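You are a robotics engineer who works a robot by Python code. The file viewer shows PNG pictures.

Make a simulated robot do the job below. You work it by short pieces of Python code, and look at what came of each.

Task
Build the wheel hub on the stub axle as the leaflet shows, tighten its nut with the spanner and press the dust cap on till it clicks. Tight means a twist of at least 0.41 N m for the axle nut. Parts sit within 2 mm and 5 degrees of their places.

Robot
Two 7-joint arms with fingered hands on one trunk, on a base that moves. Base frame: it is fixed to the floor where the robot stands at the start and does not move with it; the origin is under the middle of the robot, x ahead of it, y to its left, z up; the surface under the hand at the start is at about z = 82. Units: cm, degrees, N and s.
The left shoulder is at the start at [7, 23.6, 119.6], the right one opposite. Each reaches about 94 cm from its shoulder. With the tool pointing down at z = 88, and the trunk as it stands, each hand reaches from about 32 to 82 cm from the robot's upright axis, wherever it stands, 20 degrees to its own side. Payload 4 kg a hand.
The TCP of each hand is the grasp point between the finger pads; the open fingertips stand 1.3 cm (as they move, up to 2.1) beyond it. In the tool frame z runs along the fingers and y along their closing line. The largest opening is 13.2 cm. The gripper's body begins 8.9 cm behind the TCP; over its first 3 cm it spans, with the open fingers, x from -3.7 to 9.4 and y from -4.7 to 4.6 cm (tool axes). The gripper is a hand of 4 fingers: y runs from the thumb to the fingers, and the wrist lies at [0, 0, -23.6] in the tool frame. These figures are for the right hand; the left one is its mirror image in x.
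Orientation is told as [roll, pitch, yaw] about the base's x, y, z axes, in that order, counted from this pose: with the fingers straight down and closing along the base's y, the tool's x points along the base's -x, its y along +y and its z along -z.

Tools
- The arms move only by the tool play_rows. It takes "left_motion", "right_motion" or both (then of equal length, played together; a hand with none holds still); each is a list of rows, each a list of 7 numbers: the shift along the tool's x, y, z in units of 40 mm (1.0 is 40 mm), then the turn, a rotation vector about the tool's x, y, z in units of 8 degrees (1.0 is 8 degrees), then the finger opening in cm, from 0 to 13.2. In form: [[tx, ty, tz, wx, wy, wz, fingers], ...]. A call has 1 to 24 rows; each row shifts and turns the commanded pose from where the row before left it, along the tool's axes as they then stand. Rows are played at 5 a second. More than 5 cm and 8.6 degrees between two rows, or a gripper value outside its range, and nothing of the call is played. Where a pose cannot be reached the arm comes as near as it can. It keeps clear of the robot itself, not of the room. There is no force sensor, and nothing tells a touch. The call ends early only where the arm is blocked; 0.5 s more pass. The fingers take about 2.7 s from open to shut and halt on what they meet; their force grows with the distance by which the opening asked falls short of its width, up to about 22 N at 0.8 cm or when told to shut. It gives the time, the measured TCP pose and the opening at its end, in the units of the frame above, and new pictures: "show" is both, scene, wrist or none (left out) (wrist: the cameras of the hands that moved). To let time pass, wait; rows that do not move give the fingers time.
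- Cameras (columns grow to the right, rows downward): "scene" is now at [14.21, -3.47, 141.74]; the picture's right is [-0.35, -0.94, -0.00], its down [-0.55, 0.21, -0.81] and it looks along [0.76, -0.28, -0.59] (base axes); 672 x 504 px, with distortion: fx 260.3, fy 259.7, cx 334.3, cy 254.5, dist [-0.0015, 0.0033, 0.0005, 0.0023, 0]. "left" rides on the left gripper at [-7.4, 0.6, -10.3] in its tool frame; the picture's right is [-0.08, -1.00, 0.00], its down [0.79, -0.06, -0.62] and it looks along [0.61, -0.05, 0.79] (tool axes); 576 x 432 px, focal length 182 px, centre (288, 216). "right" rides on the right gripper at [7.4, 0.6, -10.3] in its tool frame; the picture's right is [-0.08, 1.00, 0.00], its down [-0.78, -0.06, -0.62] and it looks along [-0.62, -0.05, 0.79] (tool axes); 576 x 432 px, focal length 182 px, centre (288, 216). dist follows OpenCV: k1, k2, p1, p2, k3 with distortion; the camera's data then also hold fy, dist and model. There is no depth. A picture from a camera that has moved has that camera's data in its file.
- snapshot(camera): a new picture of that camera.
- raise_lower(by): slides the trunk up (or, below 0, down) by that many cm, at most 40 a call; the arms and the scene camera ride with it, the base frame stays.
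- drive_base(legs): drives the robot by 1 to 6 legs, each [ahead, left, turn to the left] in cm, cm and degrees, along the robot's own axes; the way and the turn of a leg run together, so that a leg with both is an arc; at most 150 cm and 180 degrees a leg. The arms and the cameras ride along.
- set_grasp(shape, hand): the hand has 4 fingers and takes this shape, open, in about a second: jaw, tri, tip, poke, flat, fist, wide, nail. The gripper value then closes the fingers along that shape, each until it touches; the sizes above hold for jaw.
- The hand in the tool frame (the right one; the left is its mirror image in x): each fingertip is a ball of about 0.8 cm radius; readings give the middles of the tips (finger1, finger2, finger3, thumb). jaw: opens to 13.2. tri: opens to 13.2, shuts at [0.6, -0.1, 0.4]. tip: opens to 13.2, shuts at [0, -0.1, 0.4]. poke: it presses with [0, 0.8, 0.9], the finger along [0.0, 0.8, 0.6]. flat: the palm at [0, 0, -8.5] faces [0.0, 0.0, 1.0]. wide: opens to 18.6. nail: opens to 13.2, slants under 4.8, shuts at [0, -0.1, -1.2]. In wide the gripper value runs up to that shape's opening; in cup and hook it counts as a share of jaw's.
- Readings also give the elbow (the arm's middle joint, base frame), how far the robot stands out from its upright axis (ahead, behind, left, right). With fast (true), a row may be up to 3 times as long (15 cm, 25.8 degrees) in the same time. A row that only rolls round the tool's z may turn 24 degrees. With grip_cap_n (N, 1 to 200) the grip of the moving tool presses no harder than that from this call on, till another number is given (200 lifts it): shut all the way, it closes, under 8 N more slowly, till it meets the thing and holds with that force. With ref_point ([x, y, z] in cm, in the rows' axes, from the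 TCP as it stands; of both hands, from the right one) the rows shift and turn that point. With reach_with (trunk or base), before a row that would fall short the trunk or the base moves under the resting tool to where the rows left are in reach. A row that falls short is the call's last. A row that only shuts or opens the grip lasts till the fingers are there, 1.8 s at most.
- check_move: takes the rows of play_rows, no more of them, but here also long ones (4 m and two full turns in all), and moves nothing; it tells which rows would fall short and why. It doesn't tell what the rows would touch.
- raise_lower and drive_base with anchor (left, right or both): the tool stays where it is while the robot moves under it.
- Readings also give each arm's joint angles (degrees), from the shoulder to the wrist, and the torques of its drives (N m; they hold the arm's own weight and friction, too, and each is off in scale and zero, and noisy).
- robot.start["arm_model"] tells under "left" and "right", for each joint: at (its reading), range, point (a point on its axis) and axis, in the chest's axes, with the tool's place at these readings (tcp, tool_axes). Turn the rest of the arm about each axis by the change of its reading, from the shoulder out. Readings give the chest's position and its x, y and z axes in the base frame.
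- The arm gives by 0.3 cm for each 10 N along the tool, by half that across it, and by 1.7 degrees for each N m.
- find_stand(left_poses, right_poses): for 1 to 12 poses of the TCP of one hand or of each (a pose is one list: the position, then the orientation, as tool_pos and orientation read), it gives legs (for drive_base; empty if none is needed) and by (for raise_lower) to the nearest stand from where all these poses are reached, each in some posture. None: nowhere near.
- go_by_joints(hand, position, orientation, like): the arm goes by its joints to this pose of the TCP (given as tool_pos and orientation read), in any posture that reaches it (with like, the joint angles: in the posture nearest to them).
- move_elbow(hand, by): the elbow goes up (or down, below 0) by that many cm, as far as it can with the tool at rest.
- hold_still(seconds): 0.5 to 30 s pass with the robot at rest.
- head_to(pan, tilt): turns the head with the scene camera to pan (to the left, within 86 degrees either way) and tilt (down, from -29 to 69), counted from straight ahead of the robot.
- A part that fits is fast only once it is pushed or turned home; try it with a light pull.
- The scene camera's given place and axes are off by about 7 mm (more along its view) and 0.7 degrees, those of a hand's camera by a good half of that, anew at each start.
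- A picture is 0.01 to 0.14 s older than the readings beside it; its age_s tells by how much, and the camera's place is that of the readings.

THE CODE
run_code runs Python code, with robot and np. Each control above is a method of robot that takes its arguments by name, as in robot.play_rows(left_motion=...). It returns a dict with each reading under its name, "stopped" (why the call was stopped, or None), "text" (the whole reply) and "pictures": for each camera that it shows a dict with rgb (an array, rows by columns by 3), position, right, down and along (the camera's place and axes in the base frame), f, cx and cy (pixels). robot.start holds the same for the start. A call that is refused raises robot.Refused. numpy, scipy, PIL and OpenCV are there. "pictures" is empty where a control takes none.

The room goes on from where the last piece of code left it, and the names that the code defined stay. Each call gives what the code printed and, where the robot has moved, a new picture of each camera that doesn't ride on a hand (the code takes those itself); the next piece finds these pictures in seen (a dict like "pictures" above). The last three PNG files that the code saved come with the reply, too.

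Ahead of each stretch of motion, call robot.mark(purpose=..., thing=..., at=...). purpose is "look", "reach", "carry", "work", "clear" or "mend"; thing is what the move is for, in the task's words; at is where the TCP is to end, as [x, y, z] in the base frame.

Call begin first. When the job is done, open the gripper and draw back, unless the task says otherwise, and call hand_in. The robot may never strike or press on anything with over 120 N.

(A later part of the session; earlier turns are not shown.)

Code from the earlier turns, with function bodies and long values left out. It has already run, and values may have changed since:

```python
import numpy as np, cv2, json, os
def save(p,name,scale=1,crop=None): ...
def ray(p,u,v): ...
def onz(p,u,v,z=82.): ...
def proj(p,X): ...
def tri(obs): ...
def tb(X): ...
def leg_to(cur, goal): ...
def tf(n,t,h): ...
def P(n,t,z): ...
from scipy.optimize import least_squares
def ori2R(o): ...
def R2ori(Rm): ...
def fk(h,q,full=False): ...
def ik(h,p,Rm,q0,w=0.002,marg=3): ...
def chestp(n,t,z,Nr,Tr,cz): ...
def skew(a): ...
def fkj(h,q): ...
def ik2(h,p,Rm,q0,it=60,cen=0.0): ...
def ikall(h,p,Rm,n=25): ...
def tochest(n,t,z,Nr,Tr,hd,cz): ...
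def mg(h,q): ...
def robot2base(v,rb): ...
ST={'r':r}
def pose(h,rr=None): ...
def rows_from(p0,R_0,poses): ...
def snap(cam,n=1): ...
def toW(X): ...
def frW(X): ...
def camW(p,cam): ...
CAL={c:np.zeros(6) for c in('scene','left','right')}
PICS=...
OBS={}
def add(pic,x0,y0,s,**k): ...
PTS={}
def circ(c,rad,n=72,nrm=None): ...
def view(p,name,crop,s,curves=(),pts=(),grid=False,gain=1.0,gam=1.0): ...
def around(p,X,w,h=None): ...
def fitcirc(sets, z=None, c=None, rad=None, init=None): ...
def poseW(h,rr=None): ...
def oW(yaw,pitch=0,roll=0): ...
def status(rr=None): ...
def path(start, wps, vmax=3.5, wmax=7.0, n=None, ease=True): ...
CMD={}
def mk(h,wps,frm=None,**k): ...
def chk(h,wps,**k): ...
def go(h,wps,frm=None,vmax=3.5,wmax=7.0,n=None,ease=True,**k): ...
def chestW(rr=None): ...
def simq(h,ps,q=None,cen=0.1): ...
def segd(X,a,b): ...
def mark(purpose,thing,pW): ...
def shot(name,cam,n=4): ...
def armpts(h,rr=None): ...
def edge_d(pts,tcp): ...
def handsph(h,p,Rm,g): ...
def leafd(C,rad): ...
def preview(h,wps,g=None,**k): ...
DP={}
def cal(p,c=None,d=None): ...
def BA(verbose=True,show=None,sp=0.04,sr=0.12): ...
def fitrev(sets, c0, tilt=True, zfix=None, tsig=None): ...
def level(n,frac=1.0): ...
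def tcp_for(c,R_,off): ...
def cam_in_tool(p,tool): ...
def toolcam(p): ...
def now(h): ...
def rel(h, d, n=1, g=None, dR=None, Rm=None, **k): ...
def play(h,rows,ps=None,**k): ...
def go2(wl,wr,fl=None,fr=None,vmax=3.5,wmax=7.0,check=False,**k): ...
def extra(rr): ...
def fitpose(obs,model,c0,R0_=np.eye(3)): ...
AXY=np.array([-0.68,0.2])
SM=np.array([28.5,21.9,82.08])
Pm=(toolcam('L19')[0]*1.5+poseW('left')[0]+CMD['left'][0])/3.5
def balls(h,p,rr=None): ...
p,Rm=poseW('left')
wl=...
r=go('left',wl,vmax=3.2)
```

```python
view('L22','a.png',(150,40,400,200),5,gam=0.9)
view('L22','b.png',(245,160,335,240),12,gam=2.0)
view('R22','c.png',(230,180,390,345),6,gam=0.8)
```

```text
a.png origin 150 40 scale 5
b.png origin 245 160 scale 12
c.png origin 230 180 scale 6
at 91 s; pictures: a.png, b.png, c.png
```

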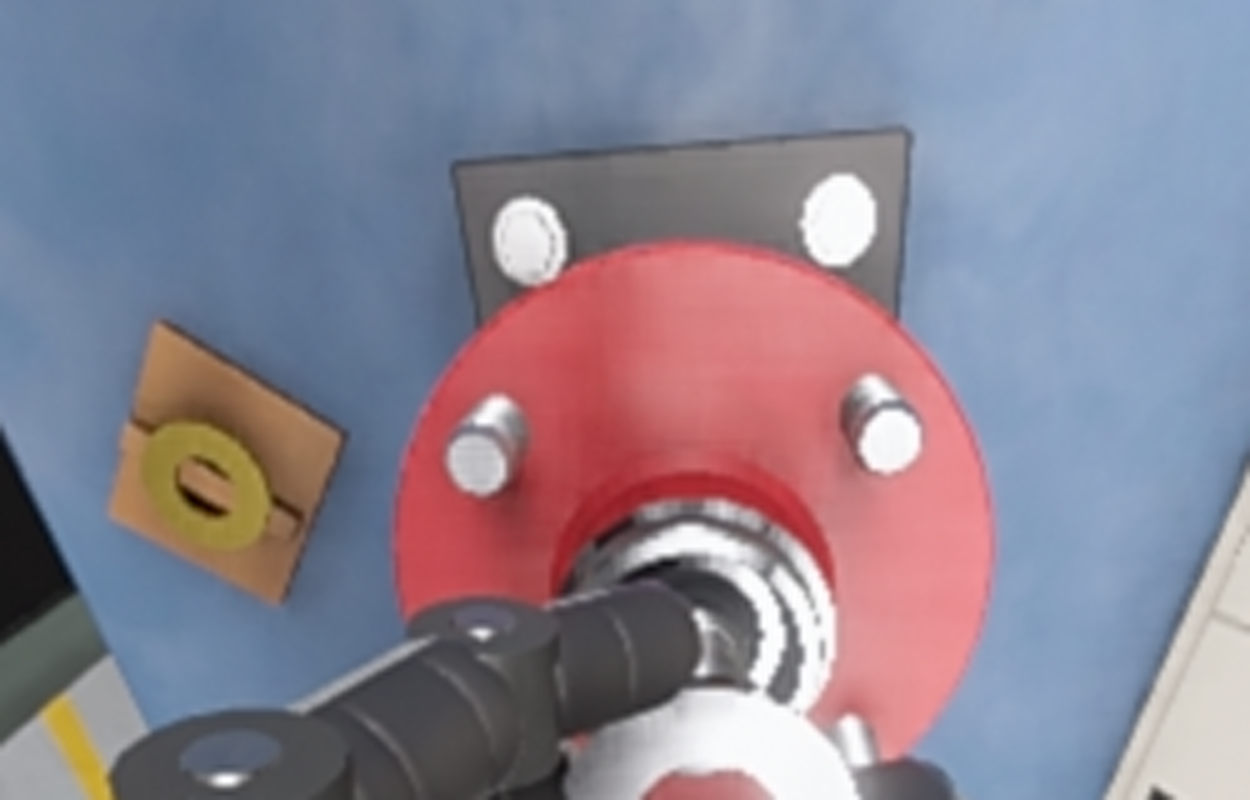

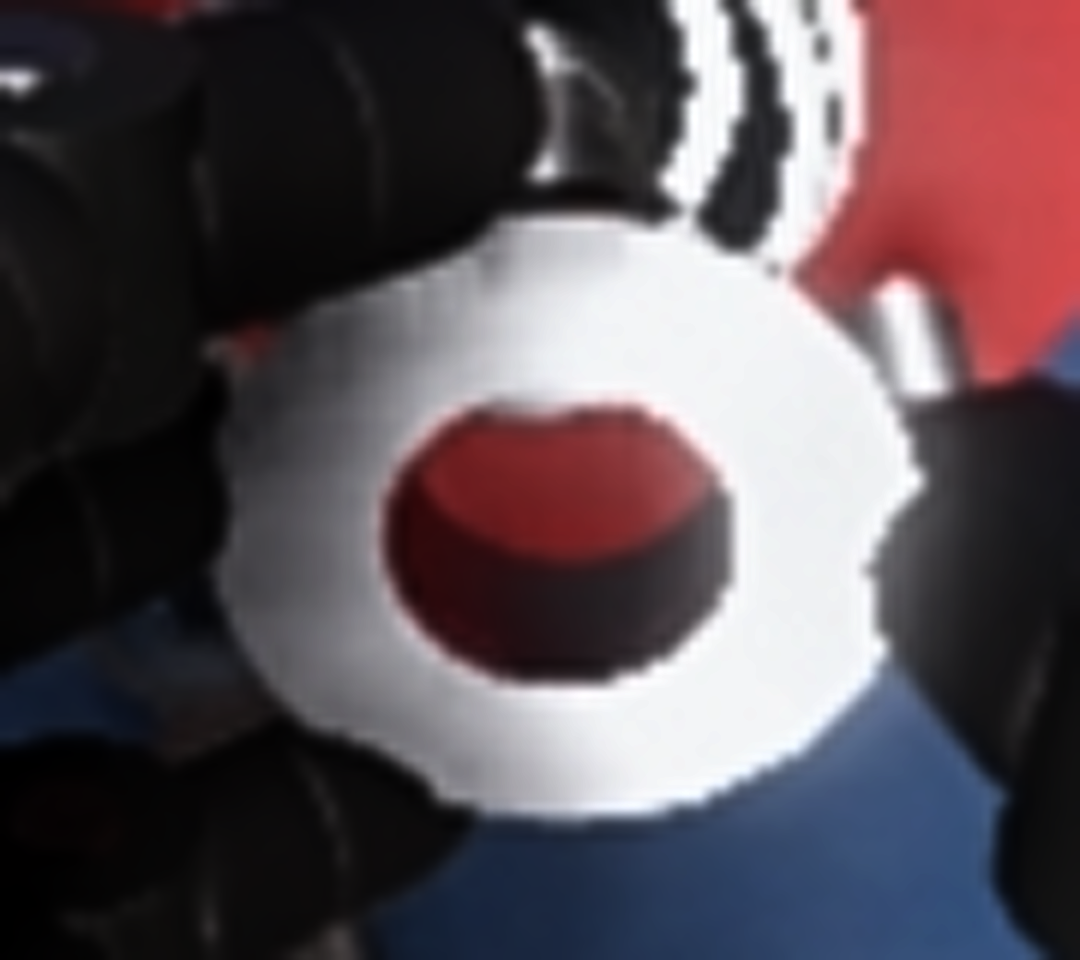

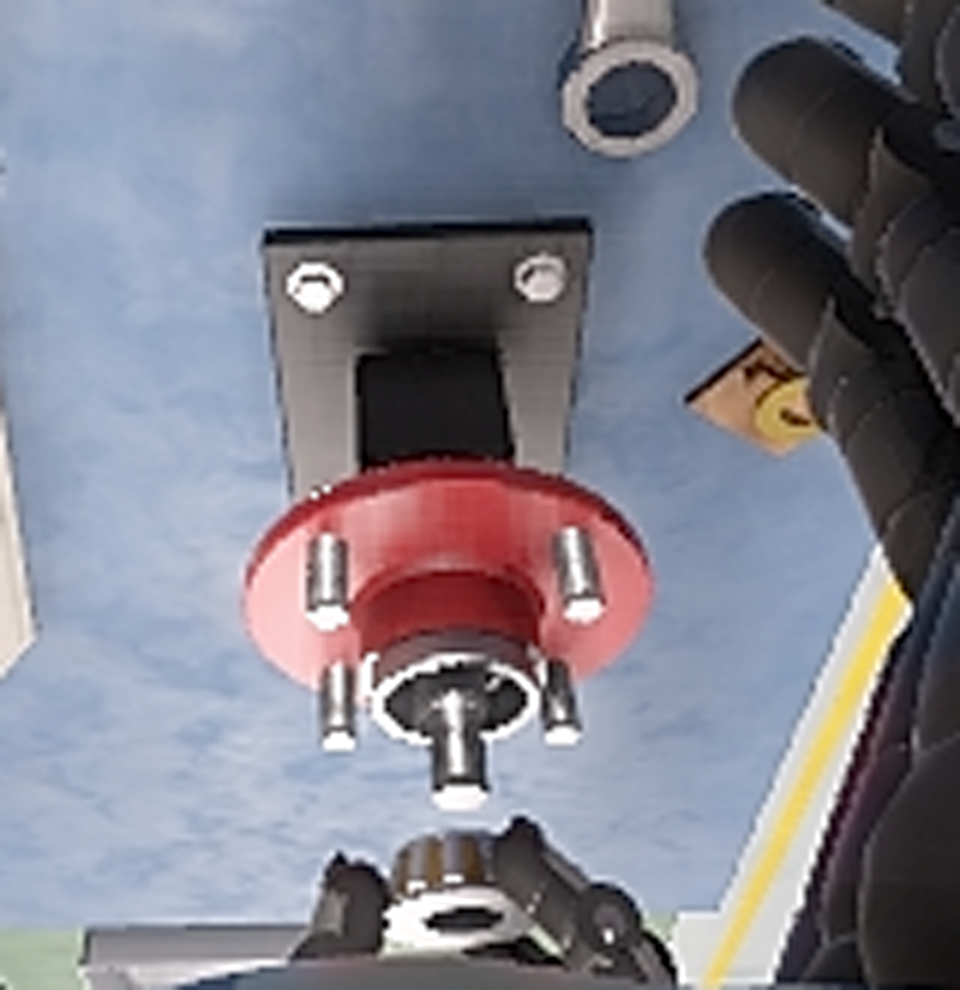

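```python
add('L22',150,40,5,pNL=(453,166),pFL=(910,131),wL=(161,322),wF=(345,434),wR=(281,604),wN=(107,516),wash=(206,486))
add('L22',210,90,7,hNL=(248,298),hFL=(826,266))
add('R22',260,270,11,hFR=(271,141),hNR=(740,127),hFL=(291,368),hNL=(700,357),top=(516,472))
add('R22',230,180,6,pFR=(263,245),pNR=(593,233),wF=(686,404),wL=(782,456),ring=(631,98))
add('s19',255,230,10,hFL=(293,248),hFR=(641,238),hNL=(266,566),hNR=(642,553),top=(436,313),pNL=(170,866),pNR=(849,846),pFR=(830,414))
for k in('R17','L16','R16'): pass
# fingertip constraints on the hand cameras' mounts
TIPS=[('L20',(200,130,6),[[-2.31,3.55,0.51],[0.0,3.58,0.46],[2.22,3.6,0.53],[-0.02,-3.77,0.24]],[(200,212),(222,414),(238,556),(848,457)]),
      ('R9',(190,140,6),[[2.32,4.37,0.49],[-0.08,4.27,0.56],[-2.29,4.31,0.54],[-0.02,-4.36,0.41]],[(992,166),(962,356),(940,503),(237,400)]),
      ('R6',(190,140,6),[[2.31,4.66,0.44],[0.0,4.58,0.51],[-2.25,4.57,0.44],[-0.01,-4.73,0.27]],[(1020,163),(987,348),(960,498),(208,406)])]
for nm,z,tp,uv in TIPS:
    P_,Rm=toolcam(nm)
    for c in (CAL[PICS[nm]['cam']],np.zeros(6)):
        print(nm,np.round(proj(cal(PICS[nm],c,np.zeros(6)),P_+np.array(tp)@Rm.T)-(np.array(z[:2])+np.array(uv)/z[2]),1).tolist())
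```

```text
L20 [[3.9, 4.9], [2.8, 1.9], [2.5, 1.1], [1.1, 3.3]]
L20 [[1.8, 5.6], [0.9, 2.7], [0.7, 2.1], [-0.7, 3.6]]
R9 [[0.3, -1.9], [-1.5, -1.5], [-0.8, -1.9], [-1.4, 0.0]]
R9 [[-1.1, 2.1], [-2.7, 1.8], [-2.0, 0.9], [-1.4, 2.6]]
R6 [[0.6, -1.3], [-0.8, -1.0], [-0.4, -0.9], [-2.2, 0.4]]
R6 [[-0.9, 2.7], [-2.1, 2.3], [-1.5, 2.0], [-2.1, 2.9]]
at 91 s; pictures: none, as the robot has not moved
```

```python
from scipy.sparse import lil_matrix
def BA(show=None,sp=0.08,sr=0.1,quiet=False):
    for k in PICS: PICS[k]['name']=k
    names=sorted({n for _,n in OBS if sum(1 for (_,m) in OBS if m==n)>=2})
    for n in names:
        if n not in PTS: PTS[n]=tri([(cal(PICS[p]),*OBS[(p,m)]) for (p,m) in OBS if m==n])[0]
    cams=list(CAL);byp={}
    for (p,n),uv in OBS.items():
        if n in names: byp.setdefault(p,[]).append((names.index(n),uv))
    pl=list(byp);o=18+6*len(pl)
    TP=[(nm,toolcam(nm)[0]+np.array(tp)@toolcam(nm)[1].T,np.array(z[:2])+np.array(uv)/z[2]) for nm,z,tp,uv in TIPS]
    def f(x):
        C={c:x[6*i:6*i+6] for i,c in enumerate(cams)};X=x[o:].reshape(-1,3);res=[]
        for j,p in enumerate(pl):
            l=byp[p];d=x[18+6*j:24+6*j]
            res.append(((proj(cal(PICS[p],C[PICS[p]['cam']],d),X[[i for i,_ in l]])-np.array([u for _,u in l]))/PICS[p].get('sig',0.35)).ravel())
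            res.append(d/np.array([sp]*3+[sr]*3))
        for nm,Xt,uv in TP: res.append((proj(cal(PICS[nm],C[PICS[nm]['cam']],np.zeros(6)),Xt)-uv).ravel()/1.8)
        for c in cams: res.append(C[c]/(np.array([.5,.5,.8,.5,.5,.5]) if c=='scene' else np.array([.2,.2,.3,.3,.3,.3])))
        return np.concatenate(res)
    s=least_squares(f,np.r_[np.concatenate([CAL[c] for c in cams]),np.concatenate([DP.get(p,np.zeros(6)) for p in pl]),np.concatenate([PTS[n] for n in names])],loss='soft_l1',f_scale=2,max_nfev=12)
    for i,c in enumerate(cams): CAL[c]=s.x[6*i:6*i+6]
    for j,p in enumerate(pl): DP[p]=s.x[18+6*j:24+6*j]
    for i,n in enumerate(names): PTS[n]=s.x[o+3*i:o+3+3*i]
    print({c:CAL[c] for c in cams});print({p:DP[p] for p in pl[-4:]})
    for i,n in enumerate(names):
        if show is None or n in show: print(n,PTS[n],{p:round(float(np.linalg.norm(proj(cal(PICS[p]),PTS[n])[0]-OBS[(p,m)])),1) for (p,m) in OBS if m==n})
import time;t0=time.time()
BA(show=['top','hNL','hFL','hNR','hFR','pNL','pFL','pNR','pFR','wash','wL','wF','wR','wN','nut','ring']);print(time.time()-t0)
print('hub',np.mean([PTS[k] for k in('hNL','hFL','hNR','hFR')],0),'plate',np.mean([PTS[k] for k in('pNL','pFL','pNR','pFR')],0))
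Z=(245,160,12);Z2=(260,270,11)
cS,nS=fitrev([('L22',Z,1.3,2.14,[(560,212),(690,230),(790,290),(890,395),(915,470),(875,670),(800,755),(690,805),(570,822),(460,803),(270,690),(222,590),(228,420)]),
 ('L22',Z,1.3,1.0,[(382,540),(410,460),(460,412),(620,402),(700,455),(734,540),(690,635),(560,688),(430,637)]),
 ('L22',Z,0,1.0,[(420,490),(480,550),(560,568),(645,548),(712,490)]),
 ('R22',Z2,1.3,1.0,[(449,703),(480,683),(525,675),(570,678),(594,691),(570,708),(520,715),(475,714)]),
 ('R22',Z2,1.3,2.14,[(372,712),(400,672),(470,645),(540,636),(600,648)])],[-.7,.2,98.7])
print(toolcam('L22')[0],poseW('left')[0])
```

```text
{'scene': array([-0.23, -0.3 ,  0.8 ,  0.08, -0.35,  0.45]), 'left': array([ 0.07,  0.08,  0.06, -0.48, -0.26, -0.31]), 'right': array([-0.16,  0.13,  0.04, -0.06,  0.22,  0.2 ])}
{'L18': array([ 0.  ,  0.  , -0.01, -0.  ,  0.03,  0.02]), 'L22': array([ 0.08, -0.01,  0.05, -0.01,  0.02, -0.02]), 'R22': array([ 0.04,  0.04,  0.01, -0.05,  0.04, -0.01]), 's19': array([ 0.  ,  0.01, -0.01, -0.01, -0.02, -0.05])}
hFL [ 2.74  3.42 94.05] {'L22': 0.0, 'R22': 0.1, 's19': 0.1}
hFR [ 2.66 -3.51 94.07] {'R22': 0.0, 's19': 0.0}
hNL [-4.21  3.49 94.07] {'L22': 0.2, 'R22': 0.3, 's19': 0.2}
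hNR [-4.23 -3.46 94.07] {'R22': 0.0, 's19': 0.0}
nut [-16.36 -30.04  82.78] {'s5': 0.7, 'L4': 0.2, 'L16': 0.4, 'L17': 2.1}
pFL [ 4.68  7.46 82.84] {'s5': 0.4, 'L4': 0.6, 'L6': 0.3, 'L13': 0.3, 'L16': 0.1, 'R16': 0.3, 'L17': 0.3, 'L18': 0.0, 'L22': 0.5}
pFR [ 4.65 -7.36 82.81] {'s5': 0.3, 'L4': 0.1, 'L6': 0.2, 'R11': 0.1, 'R12': 0.5, 'R13': 0.1, 'L13': 0.2, 'R14': 0.4, 'L16': 0.4, 'R16': 0.1, 'L17': 0.4, 'R17': 0.1, 'L18': 0.2, 'R22': 0.1, 's19': 0.5}
pNL [-6.07  7.49 82.9 ] {'s5': 0.0, 'L4': 0.3, 'L6': 0.5, 'R11': 0.2, 'R12': 0.1, 'R13': 0.2, 'L13': 0.5, 'L14': 0.1, 'R14': 0.2, 'R16': 0.5, 'L22': 0.5, 's19': 0.4}
pNR [-6.14 -7.3  82.84] {'s5': 0.4, 'L4': 0.0, 'R4': 0.4, 'R11': 0.3, 'R12': 0.3, 'R13': 0.1, 'R14': 0.1, 'R16': 0.1, 'R17': 0.2, 'R22': 0.3, 's19': 0.1}
ring [ -6.73 -12.72  83.33] {'s5': 0.7, 'L4': 0.5, 'R4': 0.6, 'R16': 0.4, 'R22': 0.2}
top [-0.73  0.05 97.27] {'s5': 0.3, 'L4': 0.3, 'R4': 0.1, 'R12': 0.1, 'R13': 0.1, 'R14': 0.6, 'R16': 0.4, 'L17': 0.1, 'L18': 0.1, 'R22': 0.3, 's19': 0.2}
wF [-10.64   1.72  82.52] {'s5': 0.5, 'L4': 0.2, 'R4': 0.4, 'L6': 0.2, 'R12': 0.4, 'R13': 0.1, 'L13': 0.2, 'L14': 0.7, 'R16': 0.2, 'R17': 0.4, 'L22': 0.2, 'R22': 0.4}
wL [-14.74   4.75  82.63] {'s5': 0.2, 'L4': 0.1, 'R4': 0.9, 'L6': 0.3, 'L13': 0.3, 'L14': 0.6, 'R16': 0.3, 'R17': 0.3, 'L22': 0.9, 'R22': 0.2}
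wN [-18.26  -0.01  82.69] {'s5': 0.5, 'L4': 0.4, 'R4': 1.0, 'L6': 0.6, 'L13': 0.5, 'L22': 0.4}
wR [-14.14  -3.06  82.53] {'s5': 0.7, 'L4': 0.4, 'R4': 1.3, 'L6': 0.8, 'L13': 0.9, 'L22': 0.2}
wash [-14.48   0.87  83.64] {'s5': 0.4, 'L4': 0.3, 'R4': 0.2, 'L6': 0.2, 'L13': 0.3, 'L14': 0.6, 'L22': 0.3}
7.387441635131836
hub [-0.76 -0.02 94.06] plate [-0.72  0.07 82.85]
centre [-0.5  -0.03 98.89] tilt deg [-1.47  3.38] rms 0.074 sd [0.02 0.02 0.01] [0.62 0.36]
[ -0.84   0.06 100.28] [ -0.77   0.17 100.28]
at 91 s; pictures: none, as the robot has not moved
```

```python
def fitrev2(sets,c0,par,psig=None,tsig=None):
    # sets: (pic,(x0,y0,s),dzname,radname,[(U,V)]); pixel-distance residuals; par: dict of sizes (free if in psig)
    psig=psig or {};keys=list(psig);data=[(cal(PICS[p]),dz,rd,np.array(z[:2])+np.array(l,float)/z[2]) for p,z,dz,rd,l in sets]
    def f(x):
        pr=dict(par);pr.update(dict(zip(keys,x[5:])));pr[0]=0
        n=np.array([x[3],x[4],1.]);n/=np.linalg.norm(n);res=[]
        for pc,dz,rd,uv in data:
            C=proj(pc,circ(x[:3]+pr[dz]*n,pr[rd],n=180,nrm=n));a=C[:-1];b=C[1:];e=b-a
            for u in uv:
                t=np.clip(((u-a)*e).sum(1)/(e*e).sum(1),0,1);dd=u-a-t[:,None]*e;i=np.argmin((dd*dd).sum(1))
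                res.append((e[i,0]*dd[i,1]-e[i,1]*dd[i,0])/np.linalg.norm(e[i])/0.4)
        res+=[(x[5+i]-par[k])/psig[k] for i,k in enumerate(keys)]
        if tsig: res+=list(x[3:5]/np.radians(tsig))
        return np.array(res)
    s=least_squares(f,np.r_[c0,0.001,0.001,[par[k] for k in keys]]);n=np.array([s.x[3],s.x[4],1.]);n/=np.linalg.norm(n)
    sd=np.sqrt(np.diag(np.linalg.pinv(s.jac.T@s.jac)))
    pr=dict(par);pr.update({k:round(float(v),3) for k,v in zip(keys,s.x[5:])})
    print('centre',s.x[:3],'tilt',np.degrees(s.x[3:5]),pr,'rms px',round(float(np.std(s.fun))*.4,2),'sd',sd[:3],np.degrees(sd[3:5]));return s.x[:3],n,pr
sets=[('L22',Z,'H','ro',[(560,212),(690,230),(790,290),(890,395),(915,470),(875,670),(800,755),(690,805),(570,822),(460,803),(270,690),(222,590),(228,420)]),
 ('L22',Z,'H','ri',[(382,540),(410,460),(460,412),(620,402),(700,455),(734,540),(690,635),(560,688),(430,637)]),
 ('L22',Z,0,'ri',[(420,490),(480,550),(560,568),(645,548),(712,490)]),
 ('R22',Z2,'H','ri',[(449,703),(480,683),(525,675),(570,678),(594,691),(570,708),(520,715),(475,714)]),
 ('R22',Z2,'H','ro',[(372,712),(400,672),(470,645),(540,636),(600,648)]),
 ('R22',Z2,0,'rb',[(402,578),(440,548),(500,533),(560,535)])]
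cS,nS,pr=fitrev2(sets,[-.7,.1,98.7],dict(H=1.3,ro=2.14,ri=1.02,rb=1.65),dict(H=.2,ro=.05,ri=.05,rb=.2))
cur=[circ(cS+pr['H']*nS,pr['ro'],nrm=nS),circ(cS+pr['H']*nS,pr['ri'],nrm=nS),circ(cS,pr['ri'],nrm=nS),circ(cS,pr['rb'],nrm=nS),circ(PTS['top'],.71)]
view('L22','b.png',(245,160,335,240),12,cur,gam=1.2)
view('R22','c.png',(280,300,340,345),20,cur,gam=0.8)
```

```text
centre [-0.48 -0.07 98.8 ] tilt [-1.77  3.84] {'H': 1.386, 'ro': 2.061, 'ri': 1.015, 'rb': 1.61} rms px 0.3 sd [0.01 0.02 0.04] [0.56 0.56]
b.png origin 245 160 scale 12
c.png origin 280 300 scale 20
at 91 s; pictures: b.png, c.png
```

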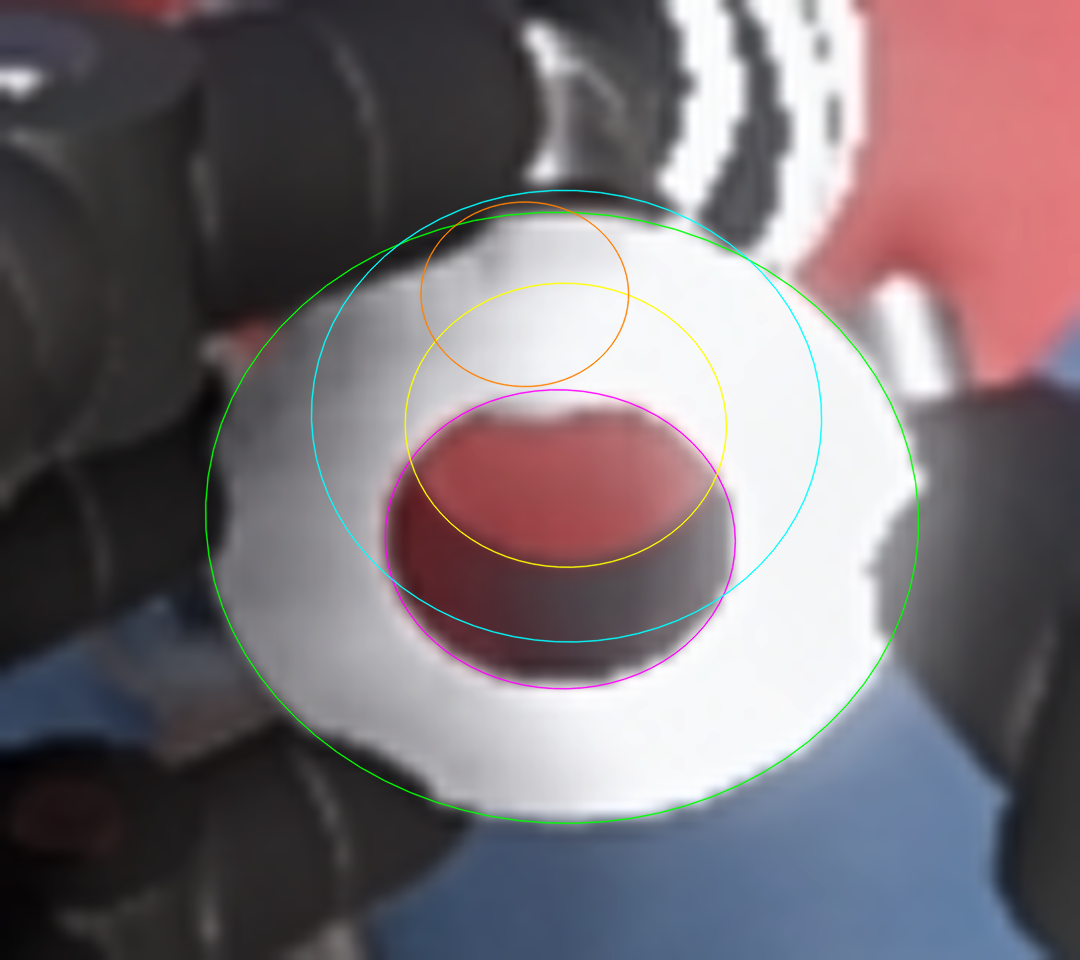

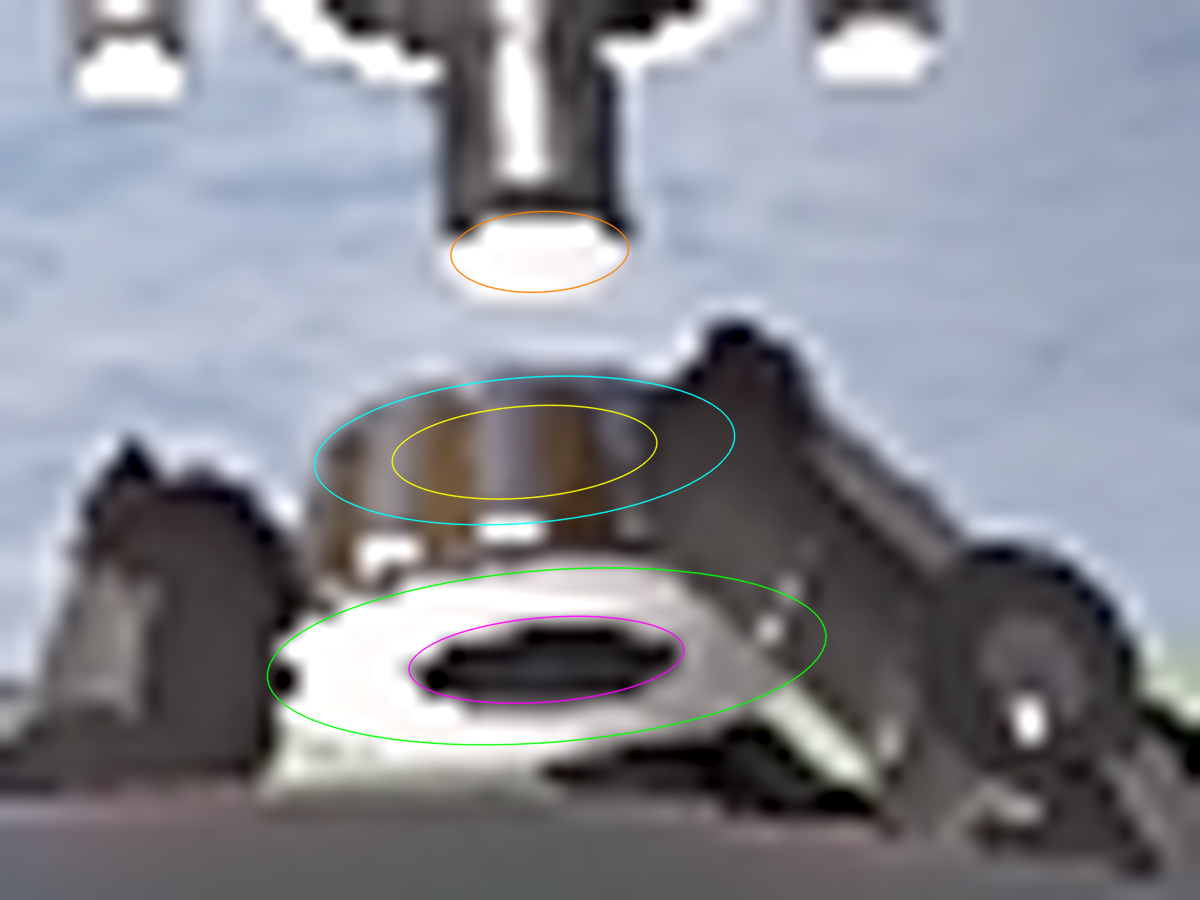

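```python
AXY=np.array([-0.73,0.04]);ZTOP=97.27
P1,Rm1=toolcam('L22');Rm1=poseW('left')[1];offS=Rm1.T@(cS-P1);R1=level(nS,0.8)@Rm1;ninS=Rm1.T@nS
mark('carry','outer bearing',tcp_for(np.r_[AXY,94.4],R1,offS))
wl=[(tcp_for(np.r_[AXY-[0,0.02],97.9],R1,offS),R1,0),(tcp_for(np.r_[AXY-[0,0.02],95.6],R1,offS),R1,0)]
r=go('left',wl,frm=(P1,Rm1),vmax=0.6,wmax=1.6);status();print(r['left_fingertips'],r['left_joint torques'],CMD['left'][0])
shot('L23','left');shot('R23','right')
view('L23','a.png',(230,130,350,250),9,[circ(PTS['top'],.71)],gam=1.2)
view('R23','b.png',(270,280,345,340),15,[circ(PTS['top'],.71)],gam=0.8)
```

```text
left [-0.97  0.31 97.21] [ 1.8 -2.5 82. ] gap 2.42 q [122.6, 11.6, -106.0, 120.7, -68.3, 24.6, 2.7] elbow [ -5.61  25.64 137.46]
right [  1.22 -22.89 100.05] [ 0.  -0.1 91.7] gap 8.9 q [135.4, 49.3, -116.3, 138.9, -74.7, 25.7, 2.5] elbow [ -6.58 -50.83 136.23]
base [-38.6   -6.07] 7.8 chest z 119.63 t 92.4 stopped None
[[-2.31, 0.8, 0.59], [-0.01, 2.31, 0.48], [2.27, 0.81, 0.46], [0.03, -2.9, 0.49]] [16.3, 1.96, 6.63, -3.01, -0.02, 0.07, 0.02] [-1.06  0.07 97.09]
a.png origin 230 130 scale 9
b.png origin 270 280 scale 15
at 92 s; pictures: scene, a.png, b.png
```

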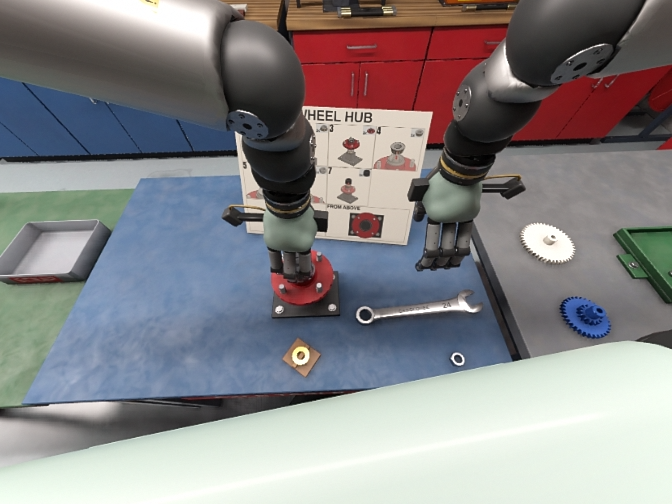

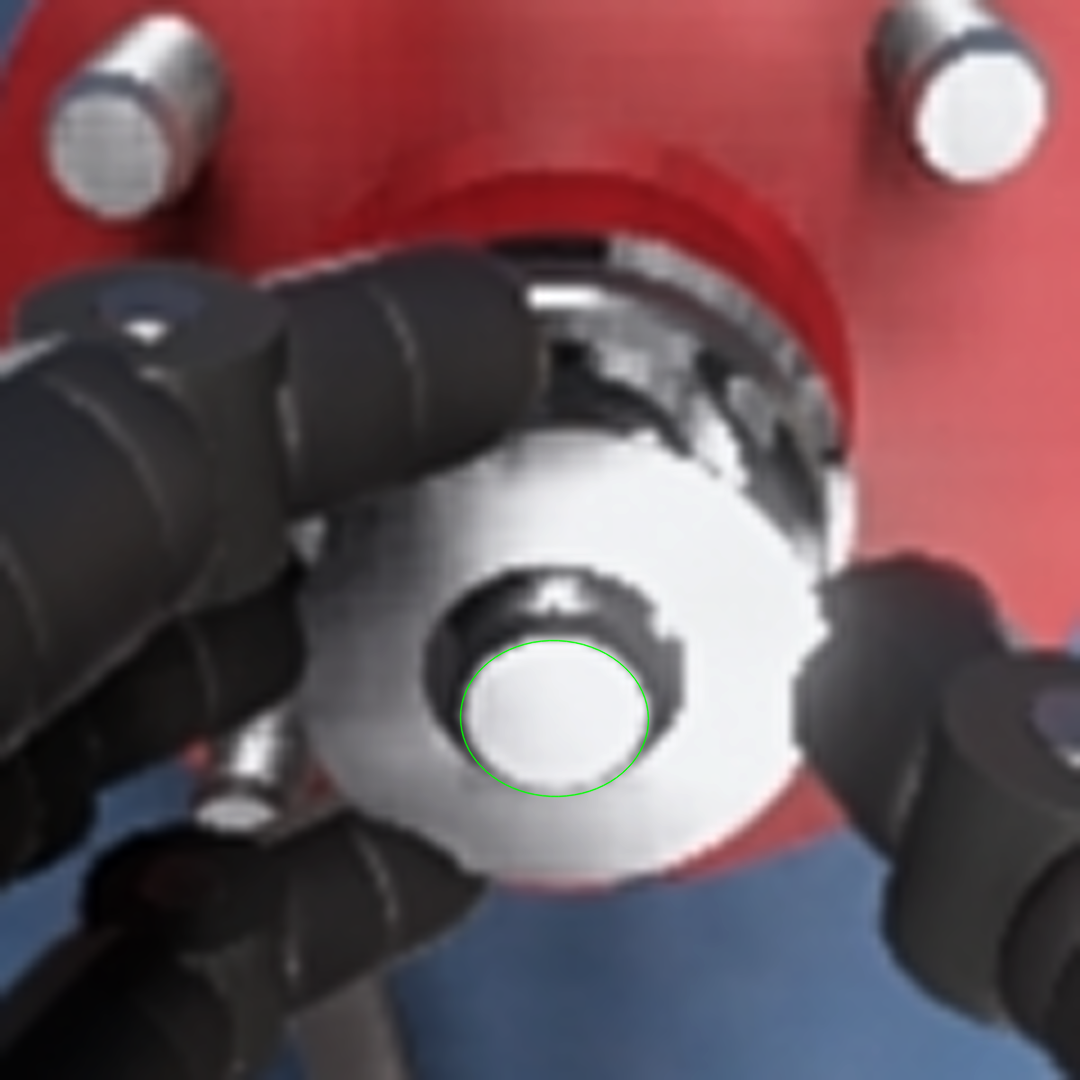

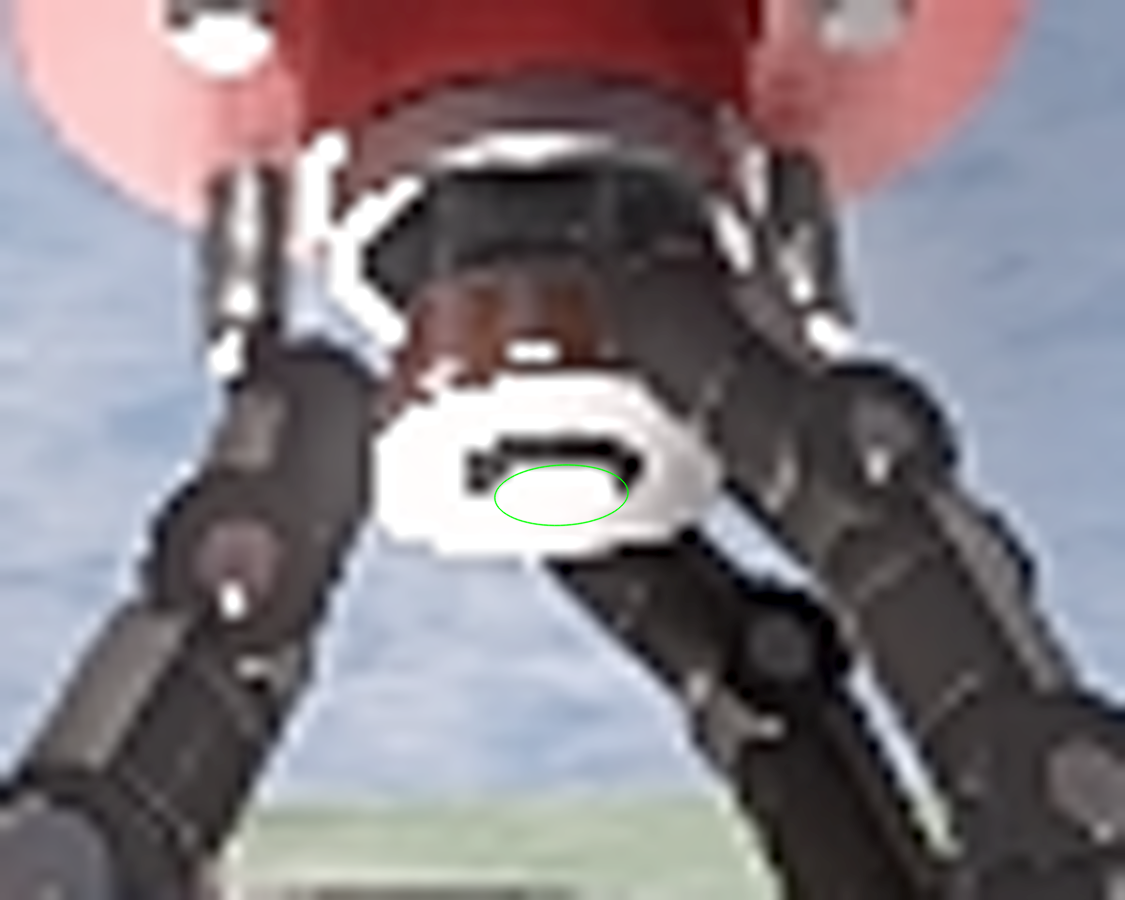

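```python
def camRT(nm):
    p=cal(PICS[nm]);return p['position'],np.array([p['right'],p['down'],p['along']]).T
def carry(nm0,nm1,X,n=None):
    a,A_=camRT(nm0);b,B_=camRT(nm1);Y=b+B_@A_.T@(np.array(X)-a)
    return Y if n is None else (Y,B_@A_.T@n)
def locate(nm,z,**k):
    # refine one picture's pose on known points
    add(nm,*z,**k);PICS[nm]['name']=nm;ks=[n for (p,n) in OBS if p==nm and n in PTS]
    def f(d): return np.r_[((proj(cal(PICS[nm],d=d),[PTS[n] for n in ks])-[OBS[(nm,n)] for n in ks])/0.35).ravel(),d/([0.09]*3+[0.12]*3)]
    s=least_squares(f,np.zeros(6),loss='soft_l1',f_scale=2);DP[nm]=s.x;print(nm,'dp',s.x,'res',dict(zip(ks,np.round(np.linalg.norm(s.fun[:-6].reshape(-1,2),axis=1)*.35,1).tolist())))
locate('L23',(230,130,9),hNL=(110,157),hFL=(981,113),hNR=(237,812),top=(555,715))
c2,n2=carry('L22','L23',cS,nS);print('bottom',c2,'top',c2+pr['H']*n2,np.degrees(n2[:2]),PTS['top'])
view('L23','a.png',(230,130,350,250),9,[circ(PTS['top'],.71),circ(c2+pr['H']*n2,pr['ri'],nrm=n2),circ(c2+pr['H']*n2,pr['ro'],nrm=n2)],gam=1.2)
view('R23','b.png',(270,280,345,340),15,[circ(PTS['top'],.71),circ(c2+pr['H']*n2,pr['ri'],nrm=n2),circ(c2+pr['H']*n2,pr['ro'],nrm=n2)],gam=2)
```

```text
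L23 dp [ 0.01  0.05 -0.06 -0.07  0.03 -0.  ] res {'hNL': 0.5, 'hFL': 0.2, 'hNR': 2.2, 'top': 0.4}
bottom [-0.7   0.1  95.53] top [-0.71  0.13 96.92] [-0.41  1.05] [-0.73  0.05 97.27]
a.png origin 230 130 scale 9
b.png origin 270 280 scale 15
at 92 s; pictures: a.png, b.png
```

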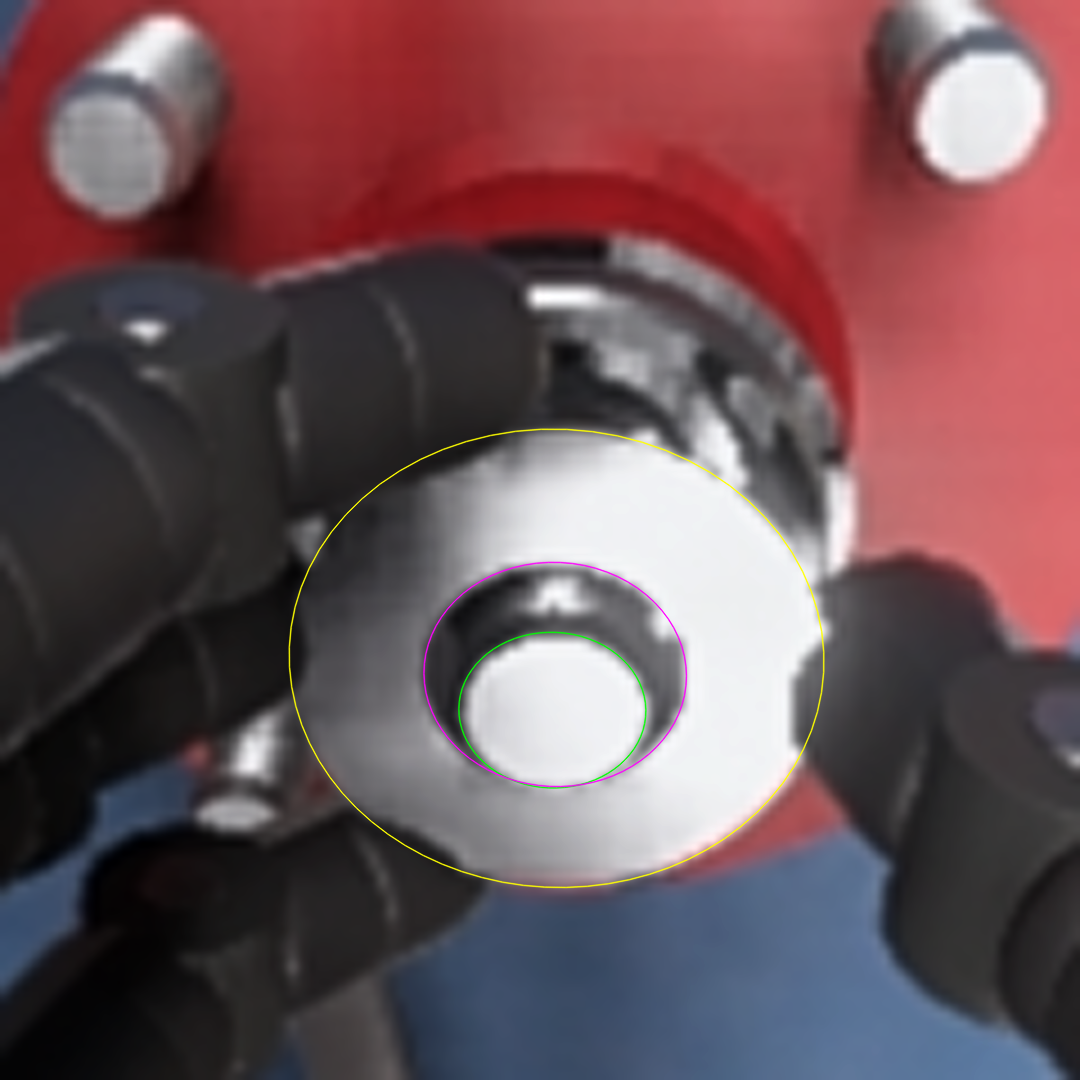

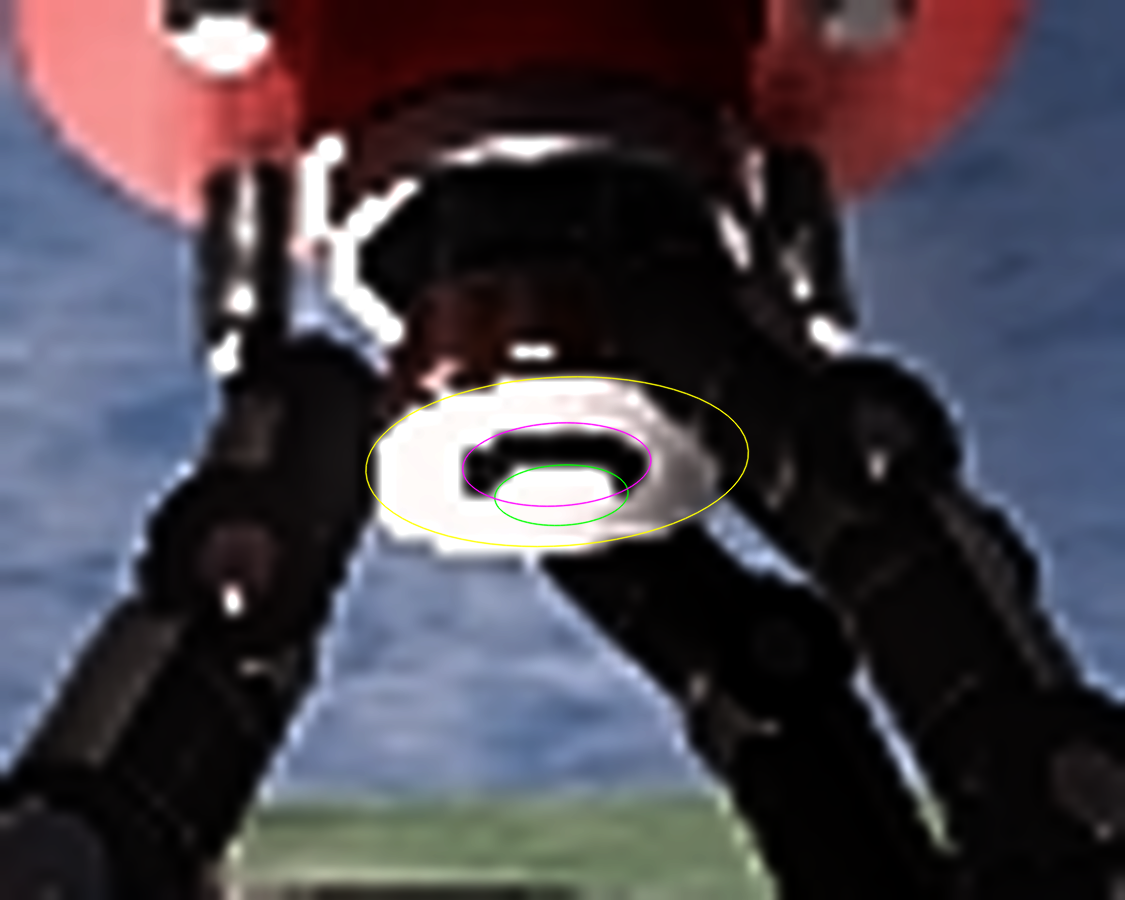

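```python
r=play('left',rel('left',[-0.01,-0.08,-0.35],1)+rel('left',[0,0,-0.7],3));status();print(r['left_fingertips'],r['left_joint torques'])
shot('L24','left');shot('R24','right')
view('L24','a.png',(230,130,350,250),9,[circ(PTS['top'],.71)],gam=1.2)
view('R24','b.png',(270,280,345,340),15,[circ(PTS['top'],.71)],gam=0.8)
```

```text
left [-1.01 -0.01 96.17] [ 1.7 -2.5 82. ] gap 2.49 q [121.6, 11.2, -106.5, 120.8, -67.9, 23.3, 3.0] elbow [ -5.43  25.8  136.71]
right [  1.2  -22.89 100.07] [ 0.  -0.1 91.7] gap 8.9 q [135.4, 49.3, -116.3, 138.9, -74.7, 25.7, 2.5] elbow [ -6.58 -50.83 136.23]
base [-38.6   -6.07] 7.8 chest z 119.65 t 93.4 stopped None
[[-2.28, 0.88, 0.5], [0.01, 2.29, 0.37], [2.27, 0.81, 0.46], [0.03, -2.9, 0.49]] [13.98, 0.12, 5.33, -2.58, 0.38, -0.12, 0.04]
a.png origin 230 130 scale 9
b.png origin 270 280 scale 15
at 93 s; pictures: scene, a.png, b.png
```

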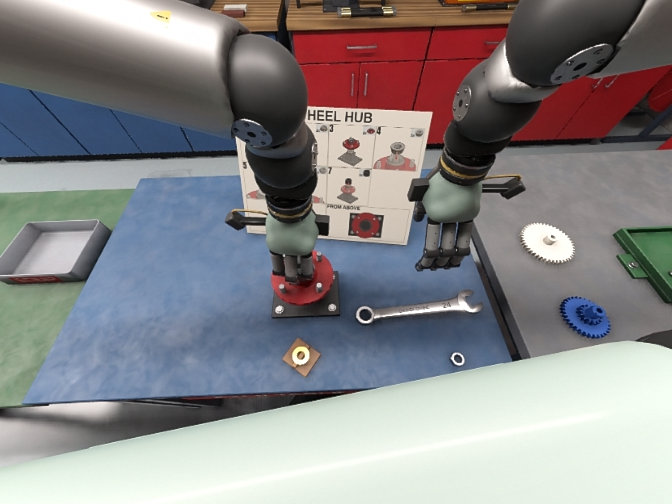

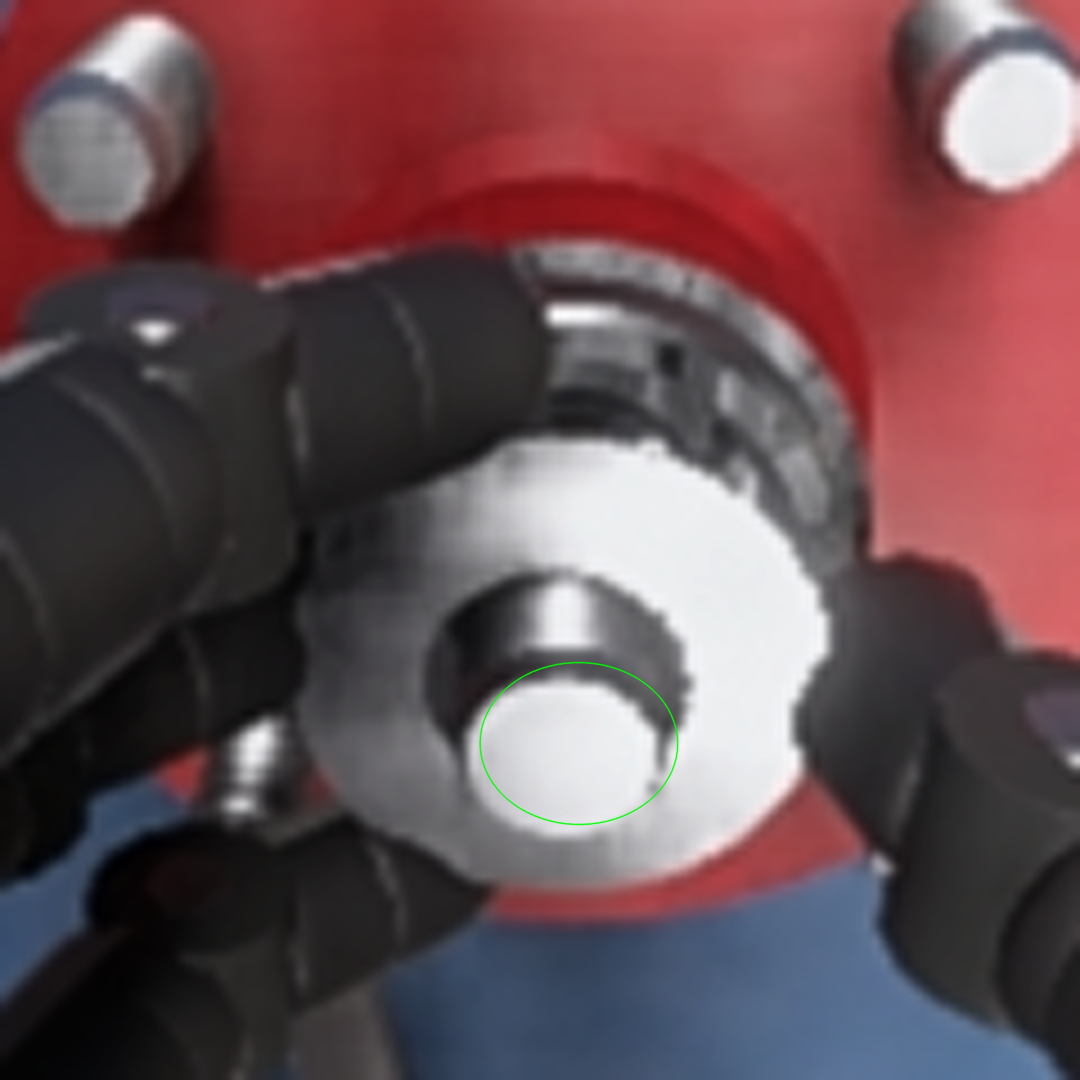

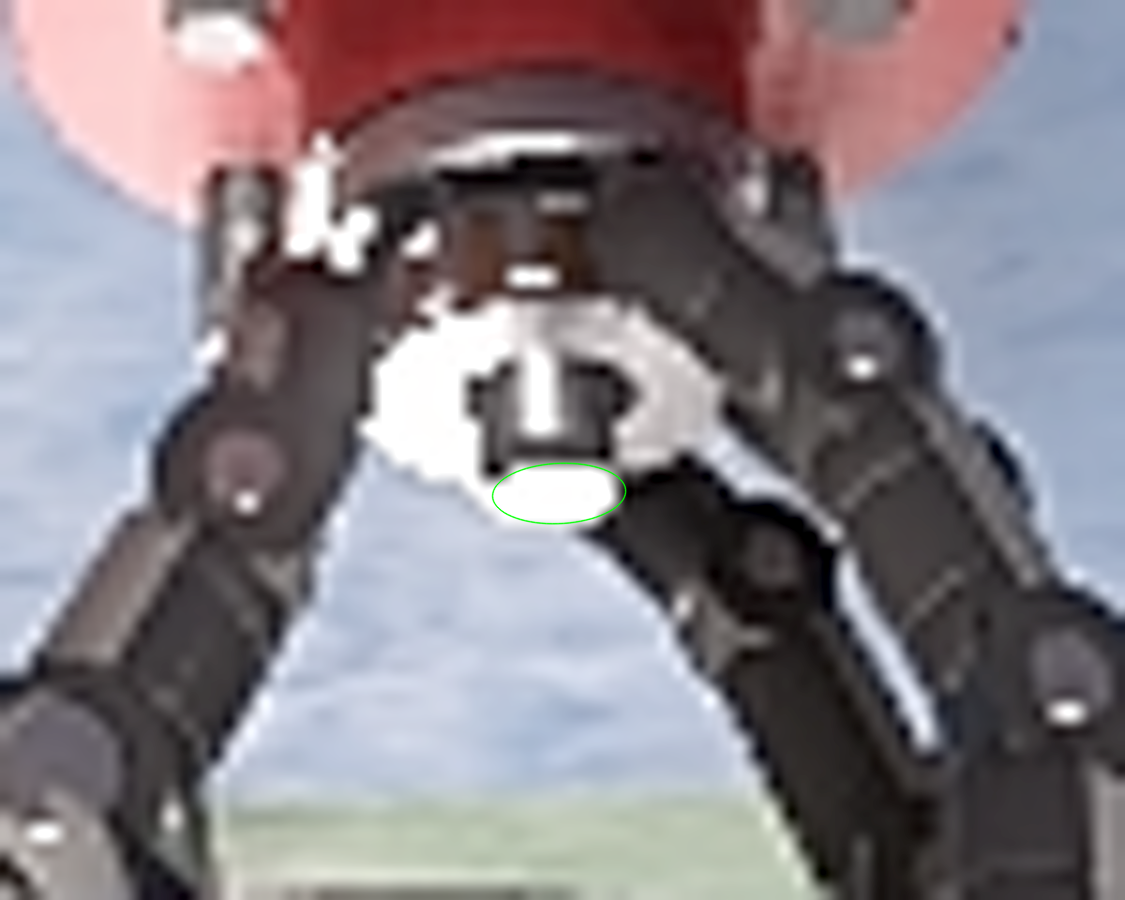

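```python
mark('clear','outer bearing',poseW('left')[0]+[0,0,0.3])
r=play('left',rel('left',[0,0,0.1],1,g=3.6)+rel('left',[0,0,0.2],1,g=5.6)+rel('left',[0,0,0],1,g=5.6));status();print(r['left_fingertips'],r['left_joint torques'])
shot('L25','left');shot('R25','right')
view('L25','a.png',(230,130,350,250),9,[circ(PTS['top'],.71)],gam=1.2)
view('R25','b.png',(270,280,345,340),15,[circ(PTS['top'],.71),circ(np.r_[AXY,94.75],2.06)],gam=0.8)
```

```text
left [-0.97  0.04 96.2 ] [ 1.9 -2.8 82. ] gap 4.07 q [121.7, 10.8, -106.5, 120.5, -68.3, 23.6, 3.0] elbow [ -5.35  25.46 137.14]
right [  1.21 -22.89 100.05] [ 0.  -0.1 91.7] gap 8.9 q [135.4, 49.3, -116.3, 138.9, -74.7, 25.7, 2.5] elbow [ -6.58 -50.83 136.23]
base [-38.6   -6.07] 7.8 chest z 119.63 t 94.5 stopped None
[[-2.33, 1.71, 0.54], [0.02, 3.07, 0.55], [2.22, 1.69, 0.55], [-0.04, -3.69, 0.35]] [17.12, 1.36, 6.89, -2.98, -0.25, 0.16, -0.01]
a.png origin 230 130 scale 9
b.png origin 270 280 scale 15
at 95 s; pictures: scene, a.png, b.png
```

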